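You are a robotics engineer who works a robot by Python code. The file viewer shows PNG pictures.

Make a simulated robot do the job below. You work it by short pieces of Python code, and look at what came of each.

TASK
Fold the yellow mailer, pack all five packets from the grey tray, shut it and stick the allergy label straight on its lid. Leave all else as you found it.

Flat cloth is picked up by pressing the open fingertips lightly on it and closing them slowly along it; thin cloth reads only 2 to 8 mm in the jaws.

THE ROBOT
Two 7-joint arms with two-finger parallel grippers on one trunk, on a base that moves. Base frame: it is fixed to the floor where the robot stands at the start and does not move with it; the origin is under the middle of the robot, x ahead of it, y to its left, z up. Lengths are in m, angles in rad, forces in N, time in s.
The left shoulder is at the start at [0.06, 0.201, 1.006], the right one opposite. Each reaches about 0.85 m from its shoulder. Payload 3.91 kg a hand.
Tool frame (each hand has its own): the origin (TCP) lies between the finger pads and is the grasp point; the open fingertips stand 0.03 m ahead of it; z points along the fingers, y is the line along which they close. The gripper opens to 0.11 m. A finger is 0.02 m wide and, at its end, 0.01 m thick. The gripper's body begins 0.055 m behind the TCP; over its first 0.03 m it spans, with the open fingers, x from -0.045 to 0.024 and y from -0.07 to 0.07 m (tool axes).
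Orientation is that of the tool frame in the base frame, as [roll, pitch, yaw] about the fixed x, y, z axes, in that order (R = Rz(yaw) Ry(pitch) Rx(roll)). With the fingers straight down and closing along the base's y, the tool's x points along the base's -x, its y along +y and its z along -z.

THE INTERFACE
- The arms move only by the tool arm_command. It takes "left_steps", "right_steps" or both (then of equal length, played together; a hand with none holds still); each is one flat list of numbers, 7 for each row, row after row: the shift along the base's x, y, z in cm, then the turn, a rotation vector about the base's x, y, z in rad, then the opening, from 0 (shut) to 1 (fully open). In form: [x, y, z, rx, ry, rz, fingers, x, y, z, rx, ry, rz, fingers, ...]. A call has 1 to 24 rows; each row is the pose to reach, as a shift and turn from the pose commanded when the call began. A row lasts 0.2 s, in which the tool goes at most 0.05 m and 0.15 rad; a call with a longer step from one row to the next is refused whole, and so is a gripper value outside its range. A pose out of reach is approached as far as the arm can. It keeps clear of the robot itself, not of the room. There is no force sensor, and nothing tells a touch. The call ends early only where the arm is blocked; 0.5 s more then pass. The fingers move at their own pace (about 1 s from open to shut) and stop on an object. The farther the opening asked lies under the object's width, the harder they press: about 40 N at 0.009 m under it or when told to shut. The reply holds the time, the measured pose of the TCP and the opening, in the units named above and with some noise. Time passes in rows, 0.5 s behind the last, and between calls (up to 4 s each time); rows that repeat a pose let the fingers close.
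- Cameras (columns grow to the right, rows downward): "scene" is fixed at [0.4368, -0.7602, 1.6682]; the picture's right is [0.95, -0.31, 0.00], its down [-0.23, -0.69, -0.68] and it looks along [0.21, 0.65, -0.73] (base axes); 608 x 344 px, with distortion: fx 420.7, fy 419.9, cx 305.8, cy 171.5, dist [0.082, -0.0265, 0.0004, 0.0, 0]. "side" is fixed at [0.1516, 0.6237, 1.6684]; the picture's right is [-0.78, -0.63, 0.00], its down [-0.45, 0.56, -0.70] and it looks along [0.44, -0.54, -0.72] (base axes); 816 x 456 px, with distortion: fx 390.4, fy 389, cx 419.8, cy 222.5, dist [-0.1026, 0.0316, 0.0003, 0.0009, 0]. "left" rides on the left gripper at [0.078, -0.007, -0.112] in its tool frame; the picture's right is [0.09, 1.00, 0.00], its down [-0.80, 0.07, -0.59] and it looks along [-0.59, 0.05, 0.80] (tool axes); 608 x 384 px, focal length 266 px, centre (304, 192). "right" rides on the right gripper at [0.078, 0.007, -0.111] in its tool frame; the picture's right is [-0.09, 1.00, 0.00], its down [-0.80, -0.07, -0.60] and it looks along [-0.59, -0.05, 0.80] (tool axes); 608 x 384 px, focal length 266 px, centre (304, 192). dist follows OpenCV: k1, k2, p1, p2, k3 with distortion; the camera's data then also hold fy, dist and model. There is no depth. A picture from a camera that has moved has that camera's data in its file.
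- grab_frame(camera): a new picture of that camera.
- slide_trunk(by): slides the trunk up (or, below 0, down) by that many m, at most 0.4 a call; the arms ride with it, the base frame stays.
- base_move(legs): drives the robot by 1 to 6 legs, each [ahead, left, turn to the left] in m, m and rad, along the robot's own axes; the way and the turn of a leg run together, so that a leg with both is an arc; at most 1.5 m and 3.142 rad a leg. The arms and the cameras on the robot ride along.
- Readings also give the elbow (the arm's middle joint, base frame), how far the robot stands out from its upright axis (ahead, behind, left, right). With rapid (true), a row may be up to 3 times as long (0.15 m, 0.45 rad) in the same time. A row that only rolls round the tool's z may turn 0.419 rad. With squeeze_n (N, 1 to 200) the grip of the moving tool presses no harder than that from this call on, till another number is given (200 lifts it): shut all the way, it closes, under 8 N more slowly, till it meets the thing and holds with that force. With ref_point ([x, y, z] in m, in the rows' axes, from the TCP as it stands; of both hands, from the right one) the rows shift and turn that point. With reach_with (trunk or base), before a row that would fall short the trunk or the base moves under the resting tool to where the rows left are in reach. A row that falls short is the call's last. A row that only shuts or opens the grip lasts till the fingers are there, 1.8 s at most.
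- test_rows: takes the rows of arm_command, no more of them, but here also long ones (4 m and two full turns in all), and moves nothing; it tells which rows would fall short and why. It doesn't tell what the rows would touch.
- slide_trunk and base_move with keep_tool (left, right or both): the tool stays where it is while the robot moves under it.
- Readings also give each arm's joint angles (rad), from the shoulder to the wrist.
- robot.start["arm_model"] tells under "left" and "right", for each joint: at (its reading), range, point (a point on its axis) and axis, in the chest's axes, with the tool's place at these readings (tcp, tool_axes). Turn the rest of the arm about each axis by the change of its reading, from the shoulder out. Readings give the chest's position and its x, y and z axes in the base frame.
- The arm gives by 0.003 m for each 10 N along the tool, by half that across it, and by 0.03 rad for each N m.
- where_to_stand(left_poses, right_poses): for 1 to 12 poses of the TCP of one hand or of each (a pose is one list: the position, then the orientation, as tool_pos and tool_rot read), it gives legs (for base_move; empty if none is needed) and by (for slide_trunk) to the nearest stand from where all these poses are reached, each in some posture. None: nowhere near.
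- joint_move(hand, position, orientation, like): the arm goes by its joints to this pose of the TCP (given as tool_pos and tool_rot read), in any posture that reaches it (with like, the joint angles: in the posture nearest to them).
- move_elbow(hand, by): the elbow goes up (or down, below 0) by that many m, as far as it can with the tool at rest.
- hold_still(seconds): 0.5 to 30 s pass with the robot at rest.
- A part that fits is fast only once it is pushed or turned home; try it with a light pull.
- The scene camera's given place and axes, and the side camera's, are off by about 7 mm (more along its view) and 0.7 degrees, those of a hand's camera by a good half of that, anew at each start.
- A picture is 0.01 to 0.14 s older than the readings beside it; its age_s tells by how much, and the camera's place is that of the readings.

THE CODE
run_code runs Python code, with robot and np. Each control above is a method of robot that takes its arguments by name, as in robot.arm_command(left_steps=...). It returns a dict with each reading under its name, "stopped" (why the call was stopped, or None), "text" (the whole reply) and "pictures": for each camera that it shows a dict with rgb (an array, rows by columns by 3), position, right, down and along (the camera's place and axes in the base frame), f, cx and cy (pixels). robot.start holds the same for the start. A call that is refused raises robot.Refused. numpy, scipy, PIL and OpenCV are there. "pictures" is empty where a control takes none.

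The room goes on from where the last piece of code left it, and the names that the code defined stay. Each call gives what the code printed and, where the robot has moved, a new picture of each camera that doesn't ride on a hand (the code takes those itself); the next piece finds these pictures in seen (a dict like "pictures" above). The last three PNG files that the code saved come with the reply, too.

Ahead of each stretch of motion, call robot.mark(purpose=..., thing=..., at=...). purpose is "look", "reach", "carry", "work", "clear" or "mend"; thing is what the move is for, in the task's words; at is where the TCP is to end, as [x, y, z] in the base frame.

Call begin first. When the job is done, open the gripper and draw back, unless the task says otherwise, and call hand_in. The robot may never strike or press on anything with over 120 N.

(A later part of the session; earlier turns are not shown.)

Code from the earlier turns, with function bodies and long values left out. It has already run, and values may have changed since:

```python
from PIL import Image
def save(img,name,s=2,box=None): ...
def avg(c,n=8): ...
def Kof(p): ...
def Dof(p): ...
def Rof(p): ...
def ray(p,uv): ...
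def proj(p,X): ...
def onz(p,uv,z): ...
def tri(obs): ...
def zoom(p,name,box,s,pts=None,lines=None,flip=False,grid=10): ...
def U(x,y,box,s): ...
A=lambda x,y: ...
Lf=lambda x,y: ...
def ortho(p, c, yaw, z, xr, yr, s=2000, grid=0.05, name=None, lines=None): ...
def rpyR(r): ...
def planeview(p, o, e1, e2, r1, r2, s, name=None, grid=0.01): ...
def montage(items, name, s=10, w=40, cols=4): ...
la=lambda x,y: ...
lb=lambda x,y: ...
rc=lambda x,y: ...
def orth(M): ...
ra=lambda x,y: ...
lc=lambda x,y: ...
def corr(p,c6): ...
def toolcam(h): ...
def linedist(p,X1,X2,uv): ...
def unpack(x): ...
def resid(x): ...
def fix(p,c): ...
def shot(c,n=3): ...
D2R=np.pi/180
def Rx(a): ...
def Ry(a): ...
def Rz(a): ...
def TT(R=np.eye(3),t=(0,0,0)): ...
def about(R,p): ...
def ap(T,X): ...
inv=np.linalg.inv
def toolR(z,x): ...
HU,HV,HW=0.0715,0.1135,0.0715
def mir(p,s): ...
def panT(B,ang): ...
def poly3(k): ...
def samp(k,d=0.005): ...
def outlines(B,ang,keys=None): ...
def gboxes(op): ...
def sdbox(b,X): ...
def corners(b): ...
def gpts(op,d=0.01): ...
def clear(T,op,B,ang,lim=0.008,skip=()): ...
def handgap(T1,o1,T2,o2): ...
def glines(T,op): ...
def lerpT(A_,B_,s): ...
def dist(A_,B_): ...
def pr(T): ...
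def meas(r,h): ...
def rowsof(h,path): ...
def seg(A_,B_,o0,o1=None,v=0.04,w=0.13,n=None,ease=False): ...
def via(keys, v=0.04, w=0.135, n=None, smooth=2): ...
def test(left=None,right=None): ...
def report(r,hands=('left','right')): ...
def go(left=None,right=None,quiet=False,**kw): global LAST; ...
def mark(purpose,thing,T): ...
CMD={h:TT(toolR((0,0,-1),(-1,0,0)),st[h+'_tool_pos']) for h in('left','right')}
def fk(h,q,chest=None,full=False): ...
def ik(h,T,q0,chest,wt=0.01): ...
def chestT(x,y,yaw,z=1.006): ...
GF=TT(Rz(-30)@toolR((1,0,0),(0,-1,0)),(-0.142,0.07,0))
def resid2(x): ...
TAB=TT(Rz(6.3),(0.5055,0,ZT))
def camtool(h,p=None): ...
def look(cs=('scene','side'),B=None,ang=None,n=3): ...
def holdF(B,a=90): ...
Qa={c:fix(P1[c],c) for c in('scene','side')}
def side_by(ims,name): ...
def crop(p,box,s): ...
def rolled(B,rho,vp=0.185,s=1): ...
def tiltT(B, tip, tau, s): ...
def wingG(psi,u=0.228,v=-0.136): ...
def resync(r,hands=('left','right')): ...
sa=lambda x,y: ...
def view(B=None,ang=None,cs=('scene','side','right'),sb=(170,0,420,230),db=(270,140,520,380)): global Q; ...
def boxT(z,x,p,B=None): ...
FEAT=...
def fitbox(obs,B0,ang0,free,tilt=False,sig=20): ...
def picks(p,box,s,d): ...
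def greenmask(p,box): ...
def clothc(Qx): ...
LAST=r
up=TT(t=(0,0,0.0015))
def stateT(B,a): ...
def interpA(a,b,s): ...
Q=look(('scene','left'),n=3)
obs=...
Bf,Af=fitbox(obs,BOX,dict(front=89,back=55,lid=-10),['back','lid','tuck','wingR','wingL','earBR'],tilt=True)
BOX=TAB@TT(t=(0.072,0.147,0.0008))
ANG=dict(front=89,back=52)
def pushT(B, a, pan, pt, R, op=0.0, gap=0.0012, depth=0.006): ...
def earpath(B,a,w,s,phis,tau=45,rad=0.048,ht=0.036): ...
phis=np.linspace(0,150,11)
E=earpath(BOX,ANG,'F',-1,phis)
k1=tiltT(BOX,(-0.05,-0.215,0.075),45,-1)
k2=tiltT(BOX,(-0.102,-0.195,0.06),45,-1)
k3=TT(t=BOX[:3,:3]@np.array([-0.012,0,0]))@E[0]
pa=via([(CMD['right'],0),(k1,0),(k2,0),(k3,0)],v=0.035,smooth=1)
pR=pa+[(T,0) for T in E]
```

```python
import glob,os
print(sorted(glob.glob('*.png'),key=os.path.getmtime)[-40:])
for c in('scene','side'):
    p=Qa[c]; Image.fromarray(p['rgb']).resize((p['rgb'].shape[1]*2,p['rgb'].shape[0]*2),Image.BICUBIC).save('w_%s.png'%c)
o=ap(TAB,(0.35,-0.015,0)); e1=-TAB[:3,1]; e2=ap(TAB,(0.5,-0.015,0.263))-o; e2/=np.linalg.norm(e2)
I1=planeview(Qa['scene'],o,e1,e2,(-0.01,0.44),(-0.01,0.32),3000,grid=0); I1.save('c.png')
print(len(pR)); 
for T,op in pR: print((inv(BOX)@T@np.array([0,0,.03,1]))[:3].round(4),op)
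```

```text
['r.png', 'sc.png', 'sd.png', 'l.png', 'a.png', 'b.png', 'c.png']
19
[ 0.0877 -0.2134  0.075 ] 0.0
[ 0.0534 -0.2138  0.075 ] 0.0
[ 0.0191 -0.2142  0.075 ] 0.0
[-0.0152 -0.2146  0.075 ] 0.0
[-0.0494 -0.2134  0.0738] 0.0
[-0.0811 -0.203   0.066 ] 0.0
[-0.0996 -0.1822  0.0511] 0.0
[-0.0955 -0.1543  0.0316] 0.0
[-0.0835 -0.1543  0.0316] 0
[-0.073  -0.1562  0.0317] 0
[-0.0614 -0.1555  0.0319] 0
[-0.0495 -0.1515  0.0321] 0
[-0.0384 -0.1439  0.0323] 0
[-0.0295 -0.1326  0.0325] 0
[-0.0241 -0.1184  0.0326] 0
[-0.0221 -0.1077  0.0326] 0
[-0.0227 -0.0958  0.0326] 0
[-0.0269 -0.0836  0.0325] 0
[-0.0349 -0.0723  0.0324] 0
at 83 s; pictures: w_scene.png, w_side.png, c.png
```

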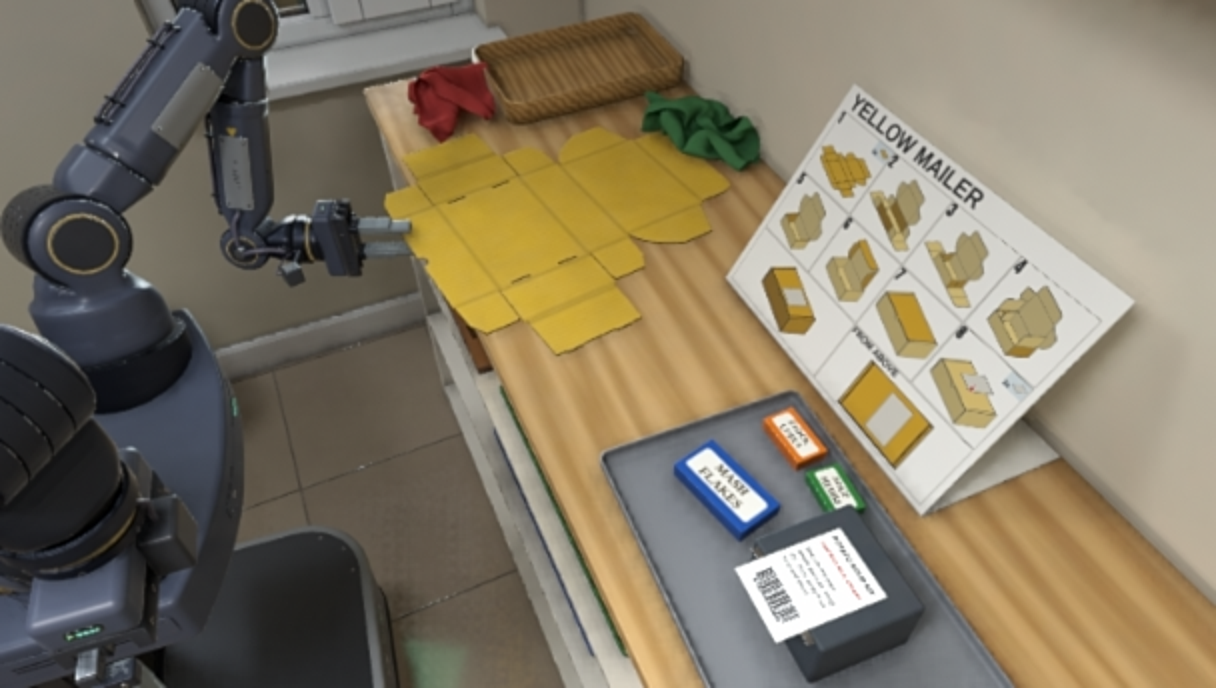

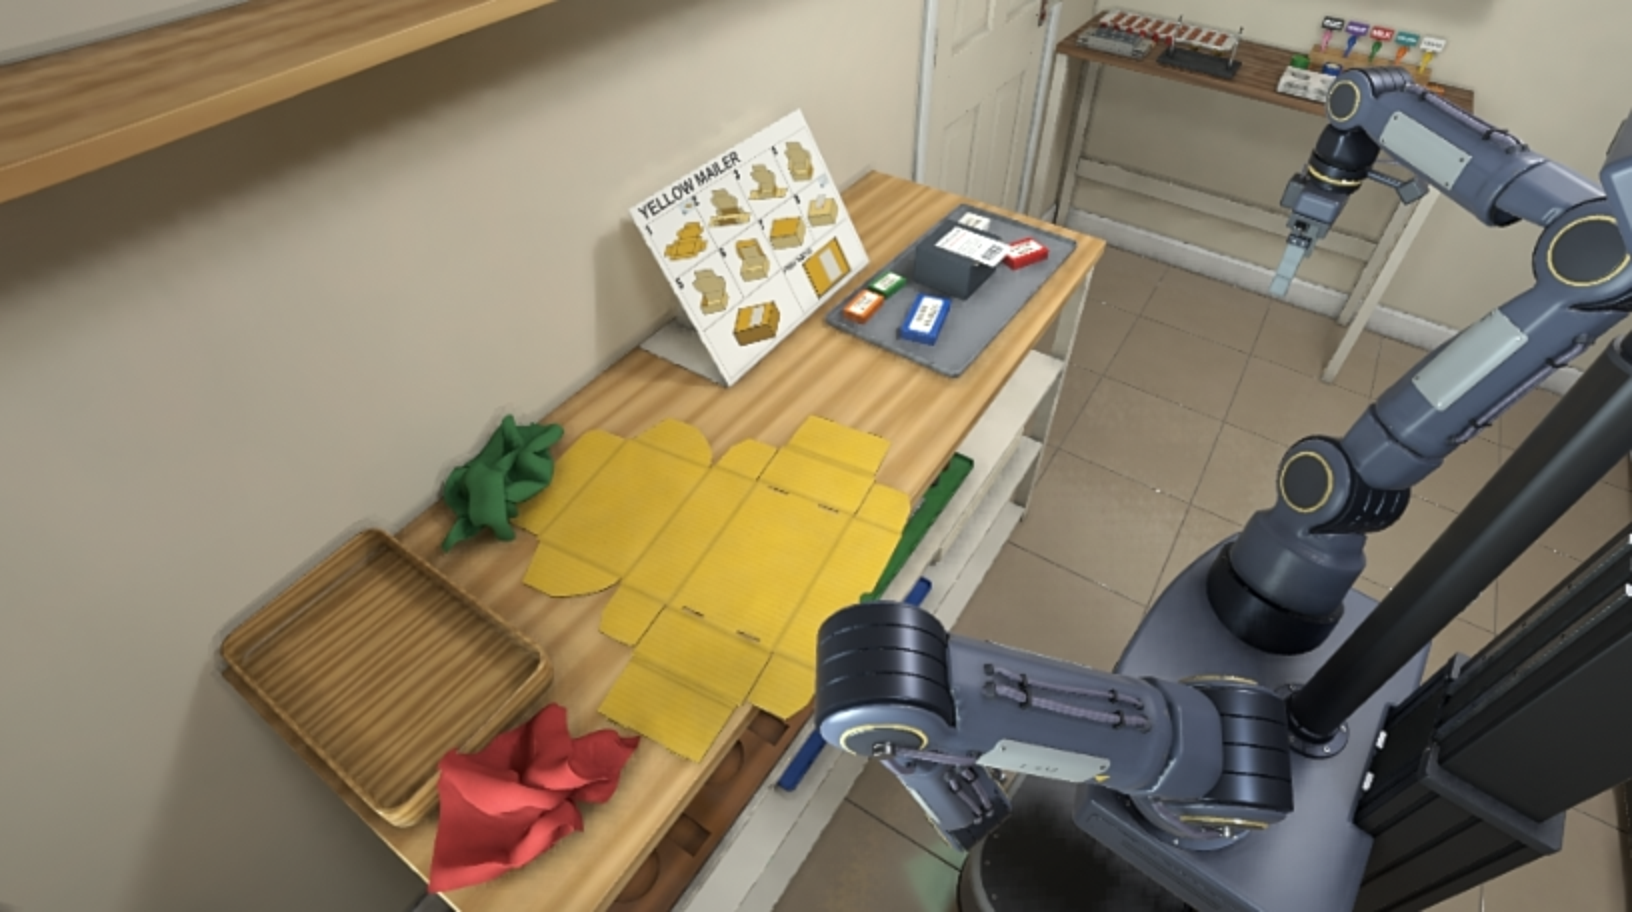

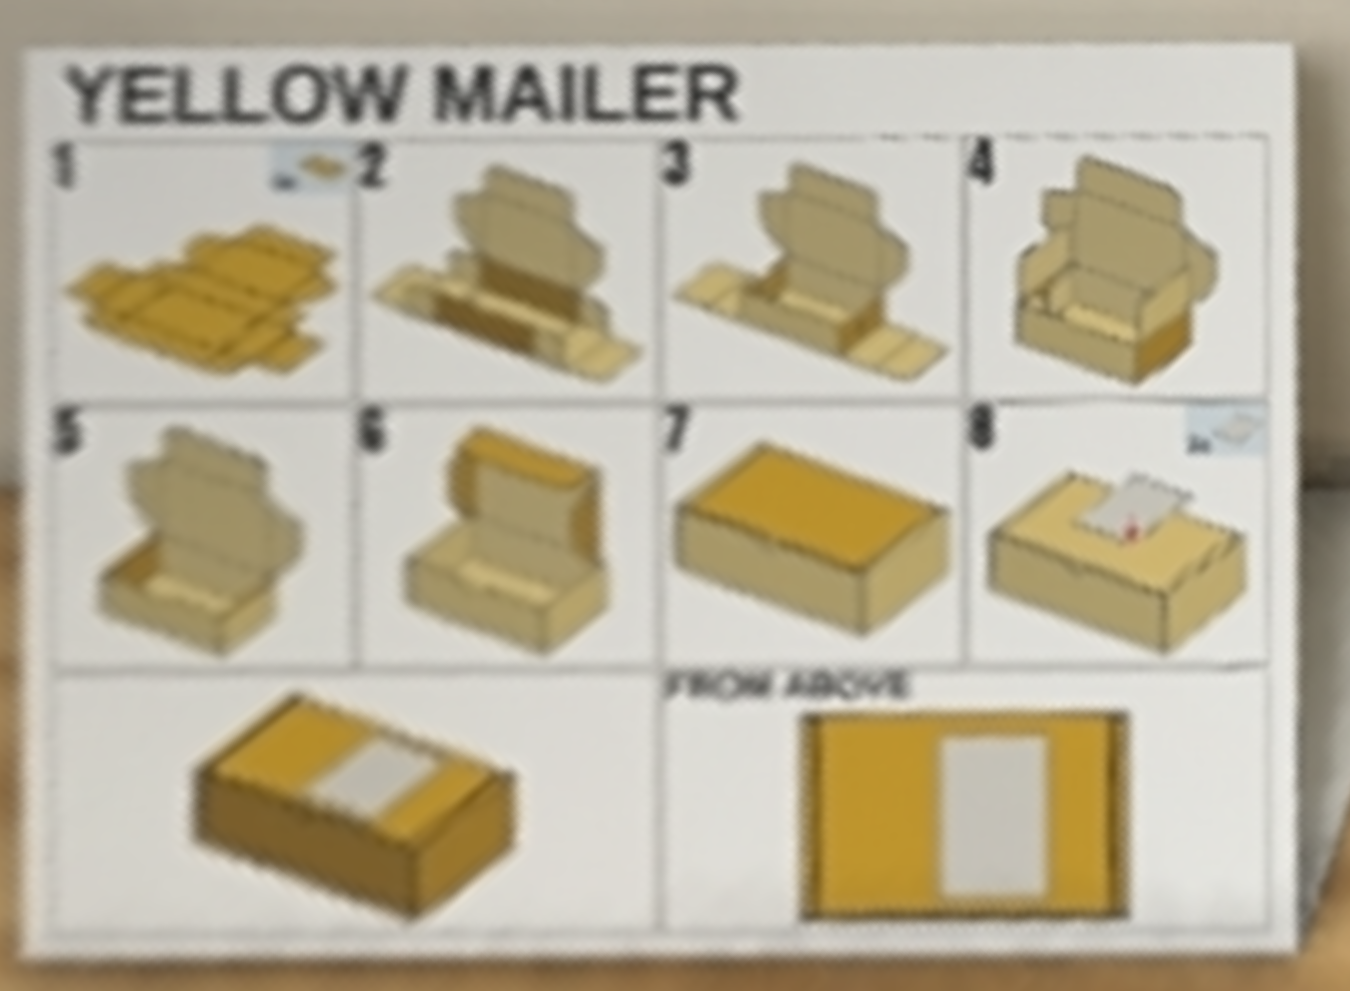

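```python
mark('work','yellow mailer: fold the right front ear in',pR[-1][0])
r=go(right=pR)
r=robot.hold_still(seconds=12); LAST=r
view(BOX,dict(ANG,earFR=150),cs=('side','left','right'))
```

```text
TEXT: right joints allow a turn about the tool's z of: [3.665, -4.014]
right pos [0.5336 0.0566 0.9155] err mm [-2.9 -0.6  1.8] deg [-0.46  0.12 -0.42] open 0.0000 q [ 0.38  0.48  0.5   2.07  0.34  0.63 -0.2 ]
t 87.7 stopped None chest [0.1417, 0.076, 1.0056]
at 100 s; pictures: scene, side, a.png, b.png, c.png
```

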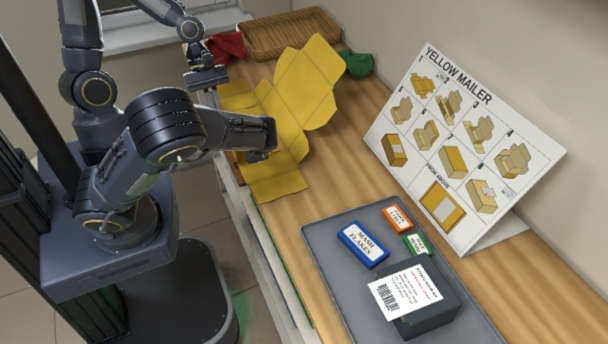

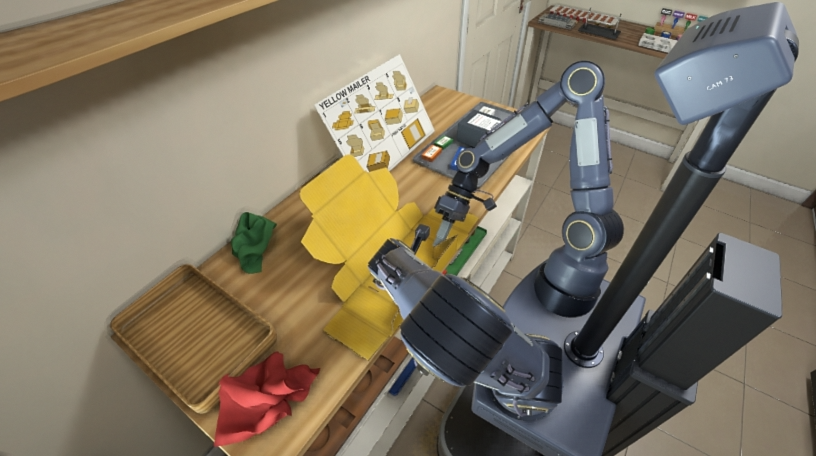

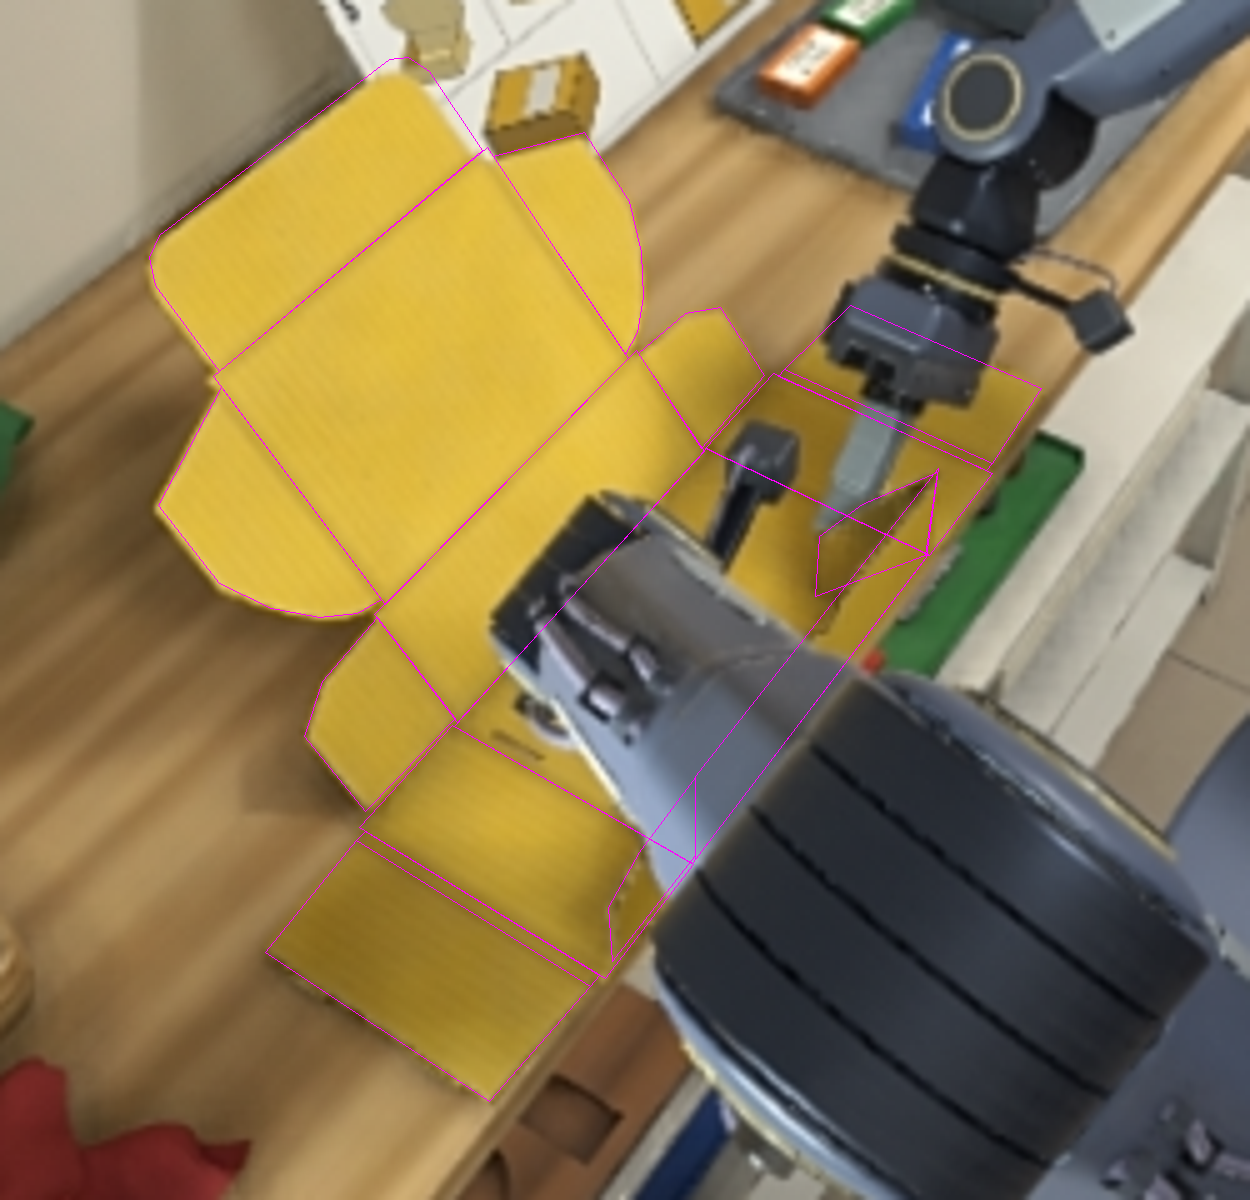

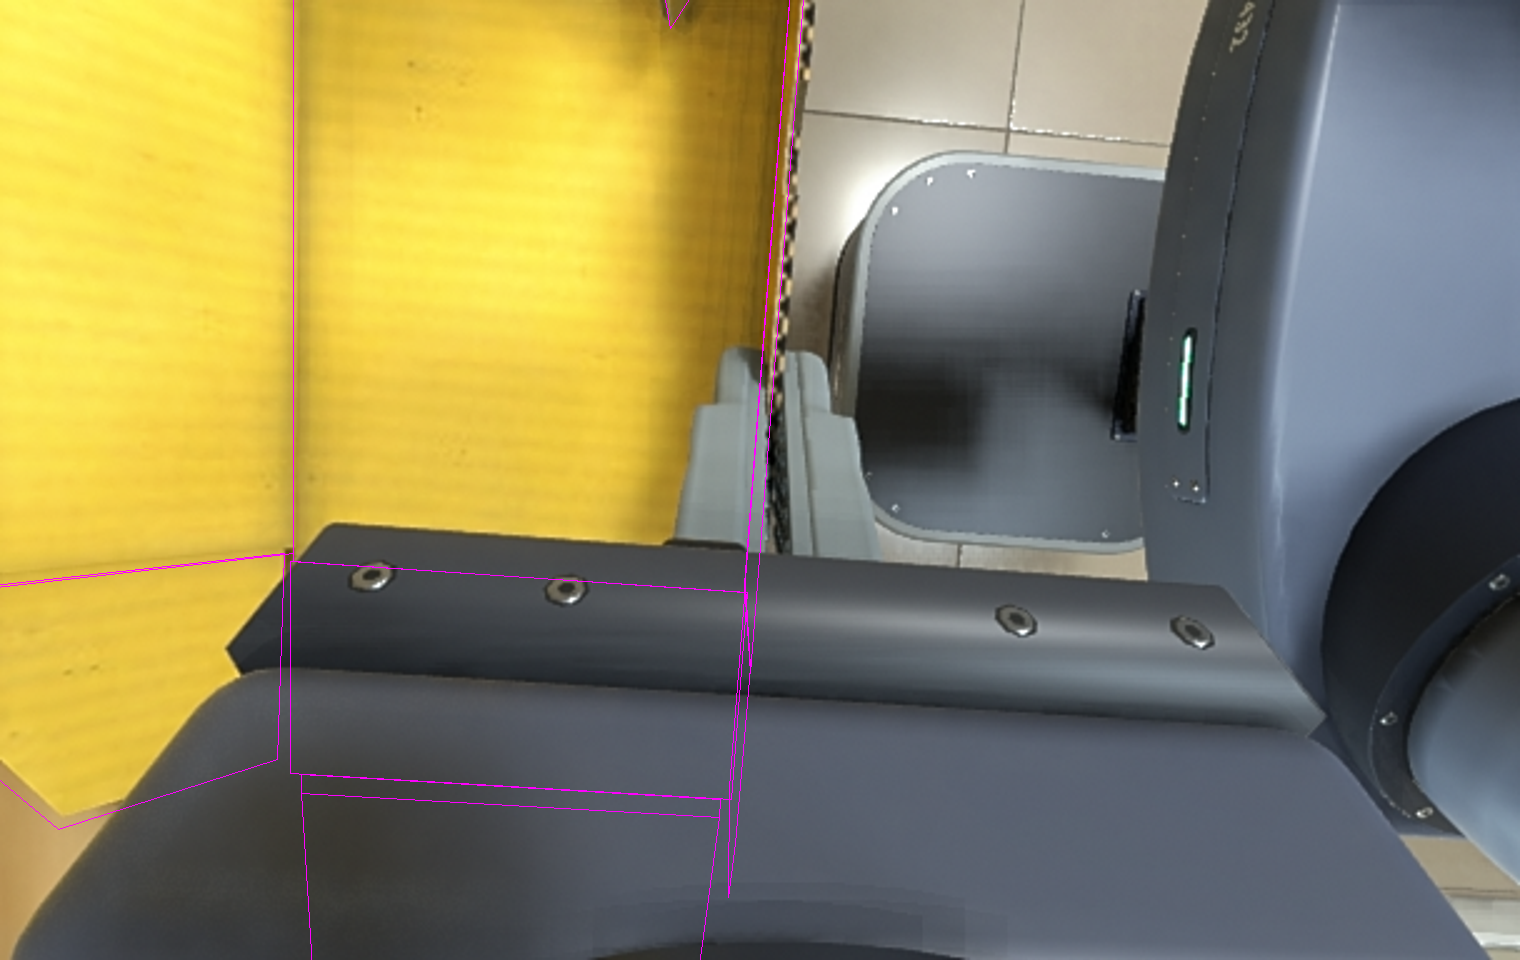

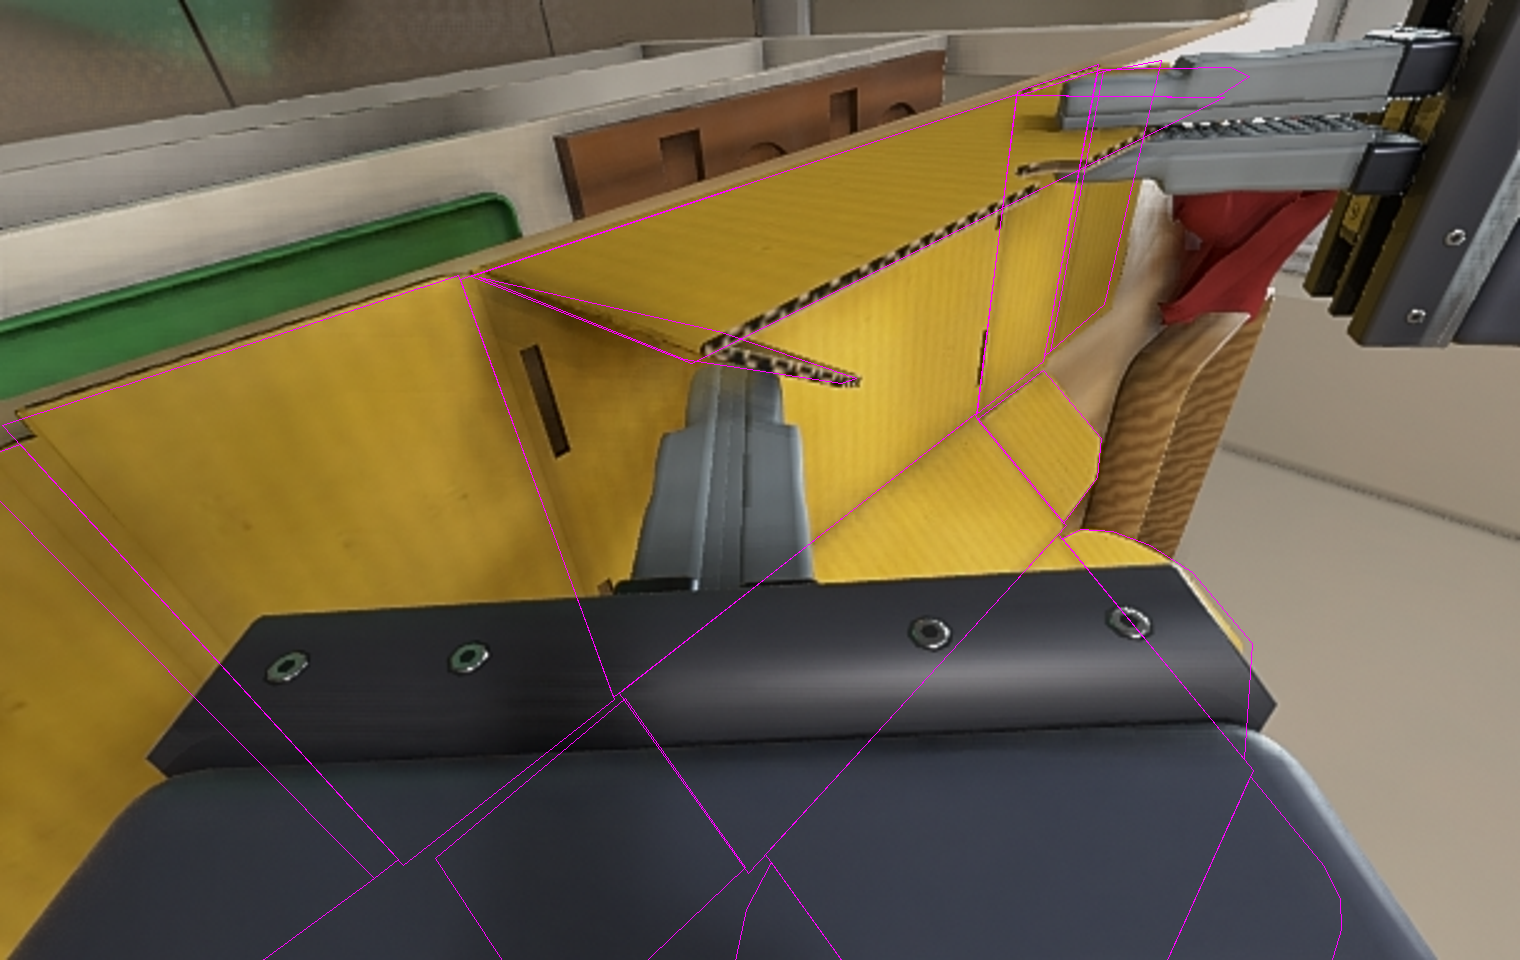

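```python
ANG['back']=51
phis=[0,15,30,45,60,75,90,105,120,135,150]
def tipof(T,B=None): return (inv(BOX if B is None else B)@T@np.array([0,0,.03,1]))[:3].round(4)
for tau in (45,55,60):
  print('tau',tau)
  Eb=earpath(BOX,ANG,'B',-1,phis,tau=tau,rad=0.05,ht=0.034)
  for p,T in zip(phis,Eb): print(p,tipof(T),clear(T,0,BOX,dict(ANG,earBR=p,earFR=85)))
```

```text
tau 45
0 [ 0.1052 -0.1563  0.0122] {'tip+:earBR': -3.0, 'fin+:earBR': -6.2, 'tip-:earBR': -0.9, 'fin-:earBR': -0.9, 'table': 6.3}
15 [ 0.0949 -0.1587  0.0206] {'tip+:earBR': -0.8, 'fin+:earBR': -4.9, 'tip-:earBR': 3.5, 'fin-:earBR': 3.8}
30 [ 0.0837 -0.1571  0.0297] {'tip+:earBR': 0.8, 'fin+:earBR': -0.6, 'tip-:earBR': 7.9}
45 [ 0.074  -0.1526  0.0375] {'tip+:earBR': 2.1, 'fin+:earBR': 4.3}
60 [ 0.0652 -0.1446  0.0446] {'tip+:earBR': 2.4}
75 [ 0.0582 -0.1329  0.0503] {'tip+:earBR': 2.1}
90 [ 0.054  -0.1184  0.0536] {'tip+:earBR': 1.6, 'tip-:earBR': 8.0}
105 [ 0.0527 -0.1063  0.0548] {'tip+:earBR': 1.4, 'tip-:earBR': 6.8}
120 [ 0.0539 -0.0932  0.0538] {'tip+:earBR': 2.5, 'tip-:earBR': 5.0}
135 [ 0.0581 -0.0803  0.0504] {'tip+:earBR': 1.5, 'tip-:earBR': 3.5}
150 [ 0.0649 -0.0693  0.0448] {'tip+:earBR': 1.8, 'tip-:earBR': 1.4}
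tau 55
0 [ 0.1054 -0.1556  0.0129] {'tip+:earBR': -2.9, 'fin+:earBR': -5.2, 'tip-:earBR': 1.1, 'fin-:earBR': 1.4, 'table': 5.9}
15 [ 0.0946 -0.1579  0.0216] {'tip+:earBR': 0.2, 'fin+:earBR': -1.7, 'tip-:earBR': 5.7, 'fin-:earBR': 6.6}
30 [ 0.0839 -0.1566  0.0303] {'tip+:earBR': 1.5, 'fin+:earBR': 2.6}
45 [ 0.0742 -0.1522  0.0381] {'tip+:earBR': 2.0}
60 [ 0.0652 -0.1439  0.0454] {'tip+:earBR': 1.9}
75 [ 0.0582 -0.132   0.0511] {'tip+:earBR': 1.8}
90 [ 0.054  -0.1171  0.0544] {'tip+:earBR': 1.2, 'tip-:earBR': 6.6}
105 [ 0.0528 -0.1047  0.0554] {'tip+:earBR': 1.6, 'tip-:earBR': 5.3}
120 [ 0.0543 -0.0916  0.0542] {'tip+:earBR': 1.9, 'tip-:earBR': 3.7}
135 [ 0.0588 -0.0788  0.0506] {'tip+:earBR': 1.3, 'tip-:earBR': 1.9}
150 [ 0.0642 -0.0692  0.0462] {'tip+:earBR': 3.3, 'tip-:earBR': 1.4}
tau 60
0 [ 0.1054 -0.1553  0.0133] {'tip+:earBR': -1.3, 'fin+:earBR': -3.5, 'tip-:earBR': 1.8, 'fin-:earBR': 2.1, 'table': 5.9}
15 [ 0.0944 -0.1576  0.0222] {'tip+:earBR': 0.1, 'fin+:earBR': -0.6, 'tip-:earBR': 6.6, 'fin-:earBR': 7.7}
30 [ 0.0841 -0.1565  0.0306] {'tip+:earBR': 1.4, 'fin+:earBR': 4.8}
45 [ 0.0742 -0.152   0.0385] {'tip+:earBR': 1.8}
60 [ 0.0652 -0.1436  0.0458] {'tip+:earBR': 2.1}
75 [ 0.0581 -0.1314  0.0516] {'tip+:earBR': 1.4, 'tip-:earBR': 7.6}
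90 [ 0.054  -0.1165  0.0549] {'tip+:earBR': 1.2, 'tip-:earBR': 6.0}
105 [ 0.053  -0.1039  0.0558] {'tip+:earBR': 1.9, 'tip-:earBR': 4.5}
120 [ 0.0546 -0.0907  0.0545] {'tip+:earBR': 2.0, 'tip-:earBR': 3.1}
135 [ 0.0588 -0.0784  0.051 ] {'tip+:earBR': 1.7, 'tip-:earBR': 1.7}
150 [ 0.0639 -0.0691  0.0469] {'tip+:earBR': 4.0, 'tip-:earBR': 1.6}
at 100 s; pictures: none, as the robot has not moved
```

```python
phis=[25,40,55,70,85,100,115,130,142,152]
Eb=earpath(BOX,ANG,'B',-1,phis,tau=48,rad=0.05,ht=0.034)
keys=[(CMD['right'],0)]+[(tiltT(BOX,t,ta,-1),0) for t,ta in(((0.0,-0.085,0.035),45),((0.022,-0.135,0.045),45),((0.04,-0.195,0.05),46),((0.09,-0.205,0.04),48),((0.128,-0.19,0.022),50),((0.122,-0.163,0.017),50))]+[(Eb[0],0)]
pA=via(keys,v=0.034,smooth=1)
pR=pA+[(T,0) for T in Eb[1:]]
for T,op in pA: print(tipof(T),clear(T,0,BOX,dict(ANG,earFR=90)))
print(len(pR),test(right=pR))
```

```text
[-0.0045 -0.0857  0.0351] {'tip+:earFR': 3.6, 'fin+:earFR': 0.2, 'tip-:earFR': -1.7, 'fin-:earFR': -3.4}
[ 0.0125 -0.1135  0.0407] {'tip+:earFR': 7.3, 'tip-:earFR': 7.8}
[ 0.0246 -0.1442  0.0457] {}
[ 0.0344 -0.1759  0.0484] {}
[ 0.0561 -0.198   0.0467] {}
[ 0.0881 -0.2028  0.0395] {}
[ 0.1173 -0.1934  0.0269] {}
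[ 0.118  -0.1659  0.019 ] {'tip+:earBR': 2.9, 'fin+:earBR': 5.1}
[ 0.0873 -0.1578  0.0269] {'tip+:earBR': -1.5, 'tip-:earBR': -2.7, 'fin-:earBR': 7.5}
18 every row is in reach
at 100 s; pictures: scene, side
```

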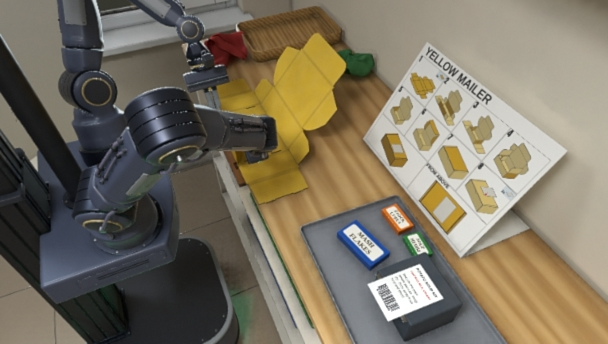

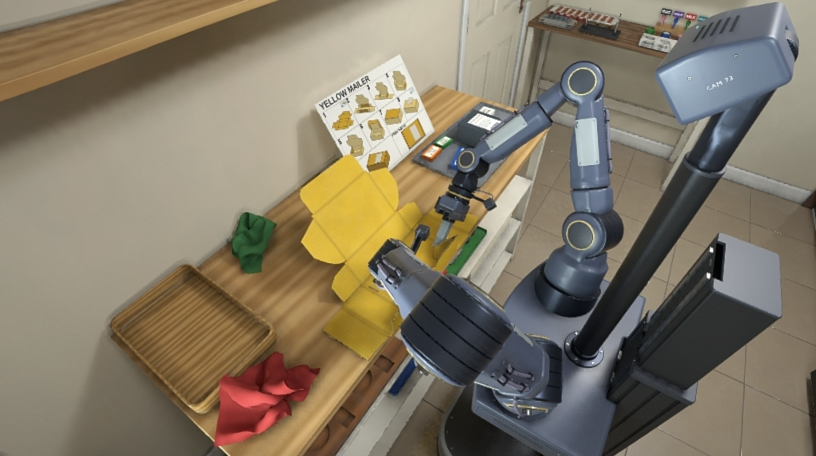

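```python
mark('work','yellow mailer: fold the right back ear in',pR[-1][0])
r=go(right=pR)
view(BOX,dict(ANG,earFR=90,earBR=150),cs=('side','left','right'))
```

```text
TEXT: right joints allow a turn about the tool's z of: [3.665, -3.84]
right pos [0.6344 0.0715 0.9271] err mm [-1.6  0.2  2.3] deg [-0.26  0.15 -0.31] open 0.0000 q [ 0.3   0.68  0.46  1.68  0.28  0.82 -0.13]
t 103.7 stopped None chest [0.1421, 0.0759, 1.0061]
at 104 s; pictures: scene, side, a.png, b.png, c.png
```

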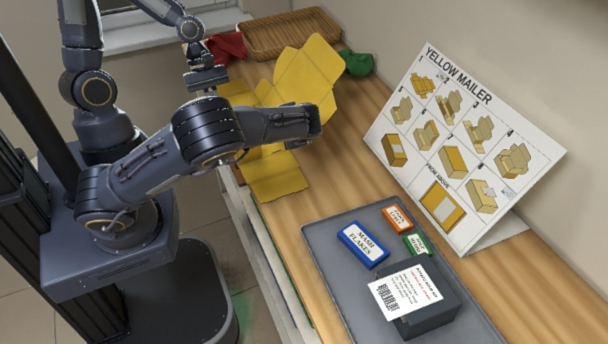

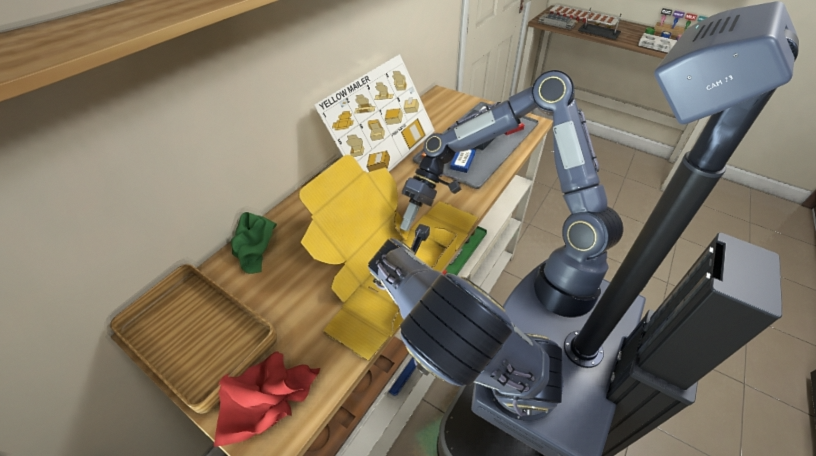

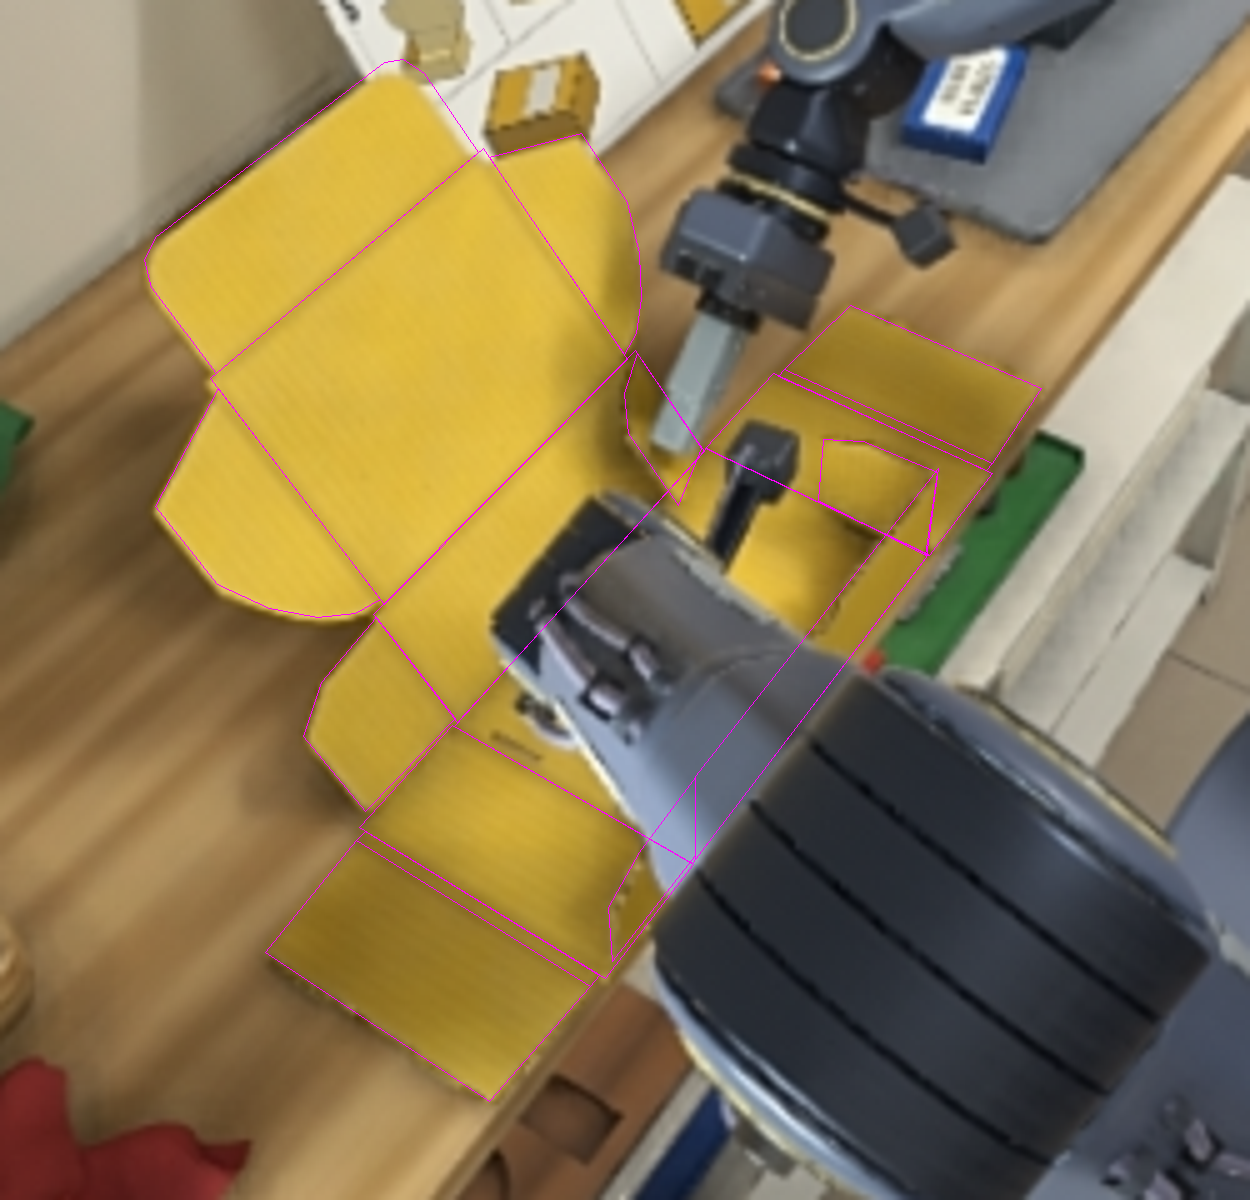

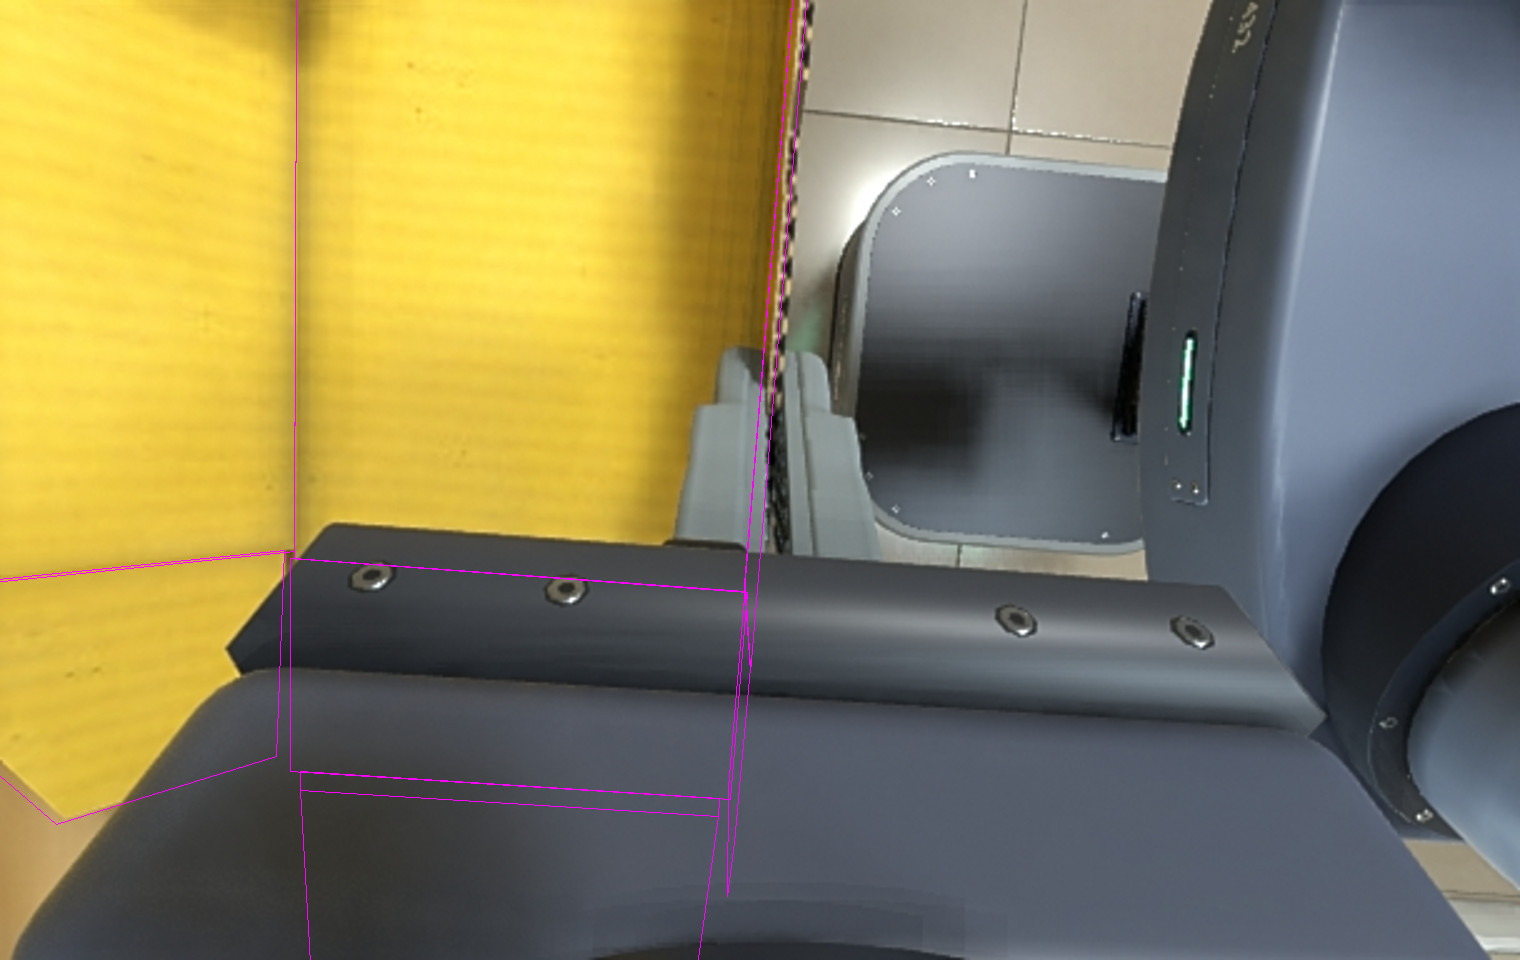

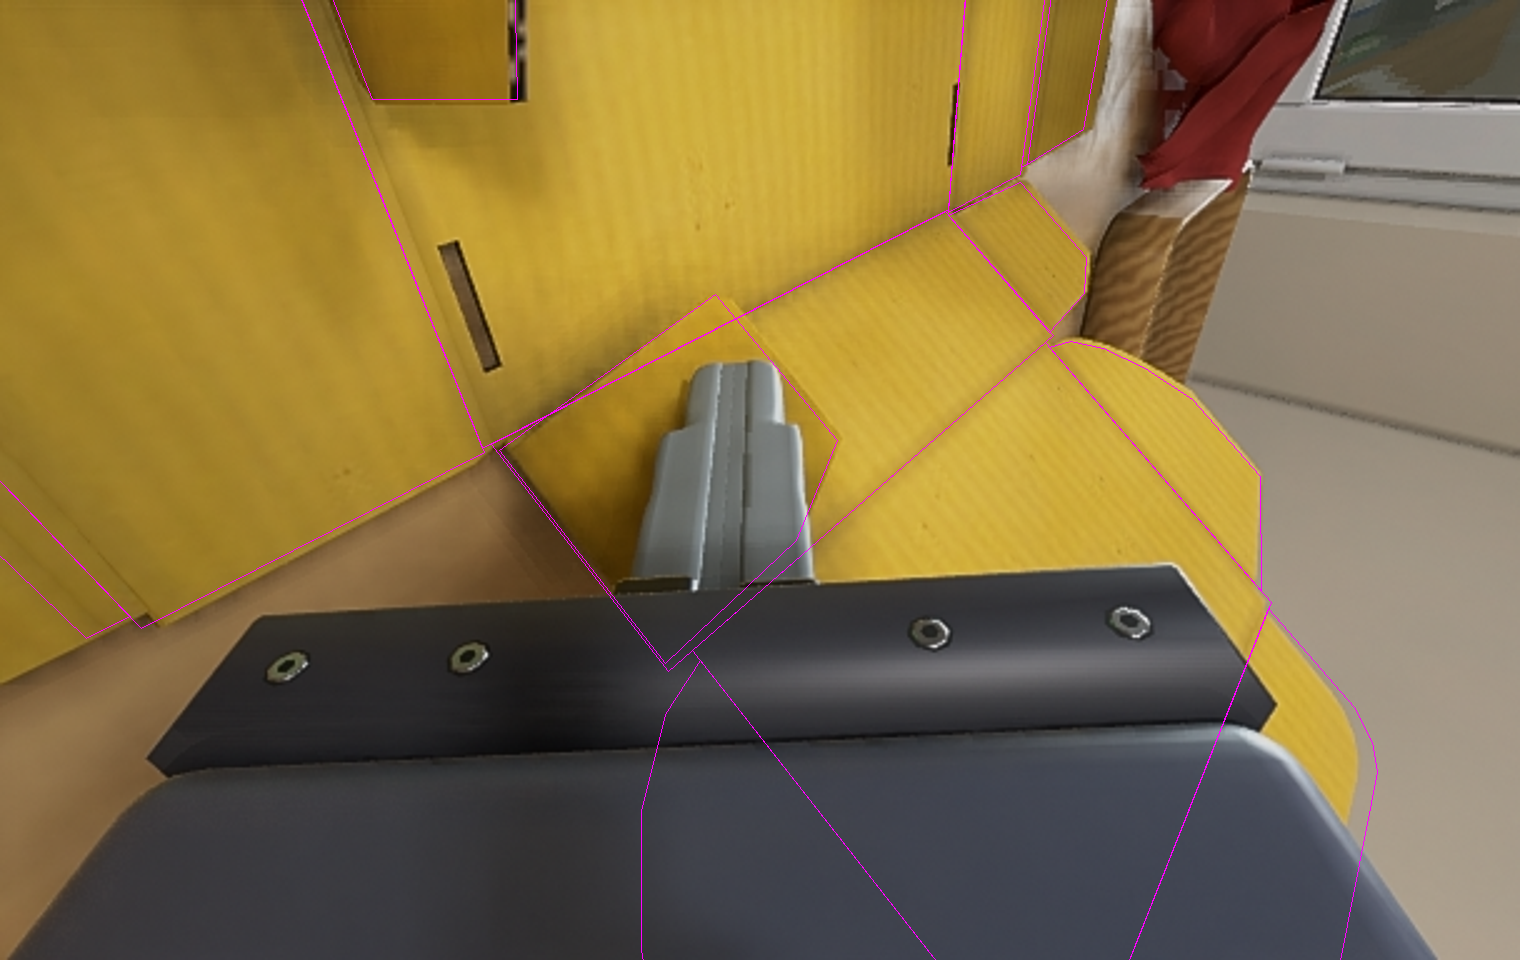

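```python
def earpt(th,along=0.029,high=0.0675):
    c,s=np.cos(th*D2R),np.sin(th*D2R); return np.array([HU+high*c-along*s,high*s+along*c])
OPP=0.09
def pressT(B,uc,z,v=-0.1105,s=-1): return B@TT(toolR((0,0,-1),(0,s,0)),(uc,v,z+0.03))
for th in (51,60,70,80,85,90): print(th,earpt(th).round(4))
ANG.update(earFR=90,earBR=90)
H0=pressT(BOX,earpt(51)[0]-OPP/2+0.006,0.098)
k1=tiltT(BOX,(0.058,-0.098,0.06),46,-1); k2=lerpT(tiltT(BOX,(0.055,-0.128,0.098),40,-1),pressT(BOX,0.055,0.098,v=-0.128),0.15)
k3=lerpT(tiltT(BOX,(0.055,-0.12,0.112),40,-1),pressT(BOX,0.055,0.112,v=-0.12),0.65)
pR=via([(CMD['right'],0),(k1,0),(k2,0.01),(k3,0.06),(H0,OPP)],v=0.03,w=0.14,smooth=1)
for T,op in pR: print(tipof(T),round(op,3),clear(T,op,BOX,ANG),round(handgap(T,op,CMD['left'],0.002),3))
print(len(pR),test(right=pR))
```

```text
51 [0.0914 0.0707]
60 [0.0801 0.073 ]
70 [0.0673 0.0733]
80 [0.0547 0.0715]
85 [0.0485 0.0698]
90 [0.0425 0.0675]
[ 0.0593 -0.093   0.0581] 0.0 {'tip+:earBR': -2.1, 'fin+:earBR': -2.6, 'tip-:earBR': -3.9, 'fin-:earBR': 2.8} 0.167
[ 0.0557 -0.1101  0.0755] 0.004 {'tip+:earBR': -3.5, 'tip-:earBR': 0.7} 0.169
[ 0.0535 -0.1227  0.0917] 0.009 {} 0.171
[ 0.0522 -0.1263  0.0988] 0.015 {} 0.17
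[ 0.0515 -0.125   0.1008] 0.023 {} 0.166
[ 0.051  -0.1238  0.1028] 0.031 {} 0.161
[ 0.0507 -0.1227  0.1049] 0.039 {} 0.153
[ 0.0507 -0.1216  0.107 ] 0.047 {} 0.145
[ 0.0508 -0.1205  0.1092] 0.055 {} 0.137
[ 0.051  -0.1191  0.1093] 0.063 {} 0.131
[ 0.0511 -0.1171  0.1064] 0.07 {} 0.125
[ 0.0513 -0.115   0.1035] 0.076 {} 0.121
[ 0.0518 -0.1128  0.1007] 0.083 {} 0.113
[ 0.0524 -0.1105  0.098 ] 0.09 {} 0.104
14 every row is in reach
at 104 s; pictures: scene, side
```

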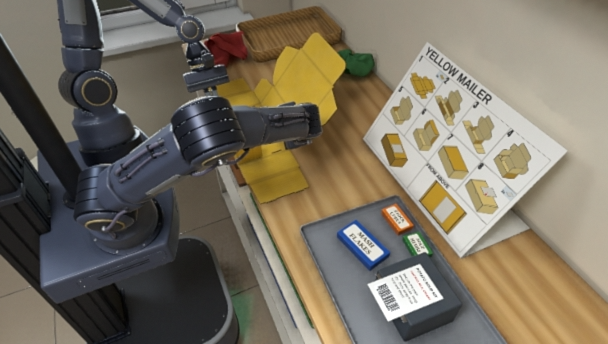

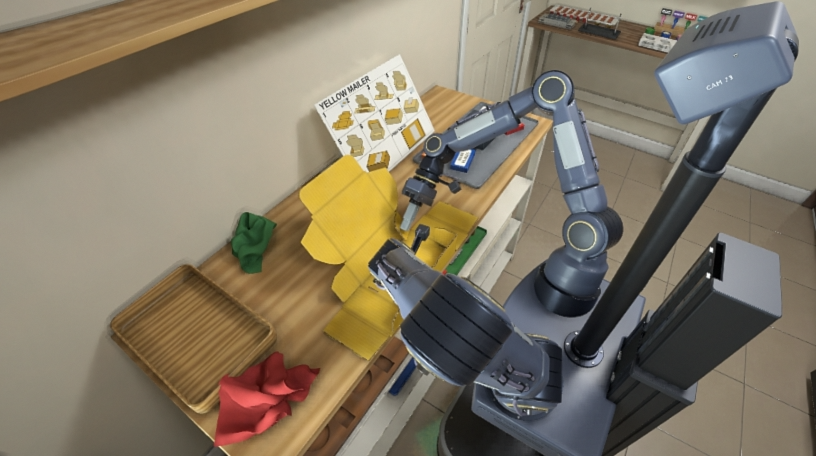

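```python
mark('reach','yellow mailer: tops of the two right ears',pR[-1][0])
r=go(right=pR)
view(BOX,ANG,cs=('scene','side','right'))
```

```text
TEXT: right joints allow a turn about the tool's z of: [5.061, -2.443]
right pos [0.6242 0.0483 0.9894] err mm [-1.  -1.6  1.3] deg [ 0.08 -0.26 -0.41] open 0.0898 q [-0.05  0.61  0.52  1.52 -0.62  1.32 -0.82]
t 107.8 stopped None chest [0.142, 0.0771, 1.0048]
at 108 s; pictures: scene, side, a.png, b.png, c.png
```

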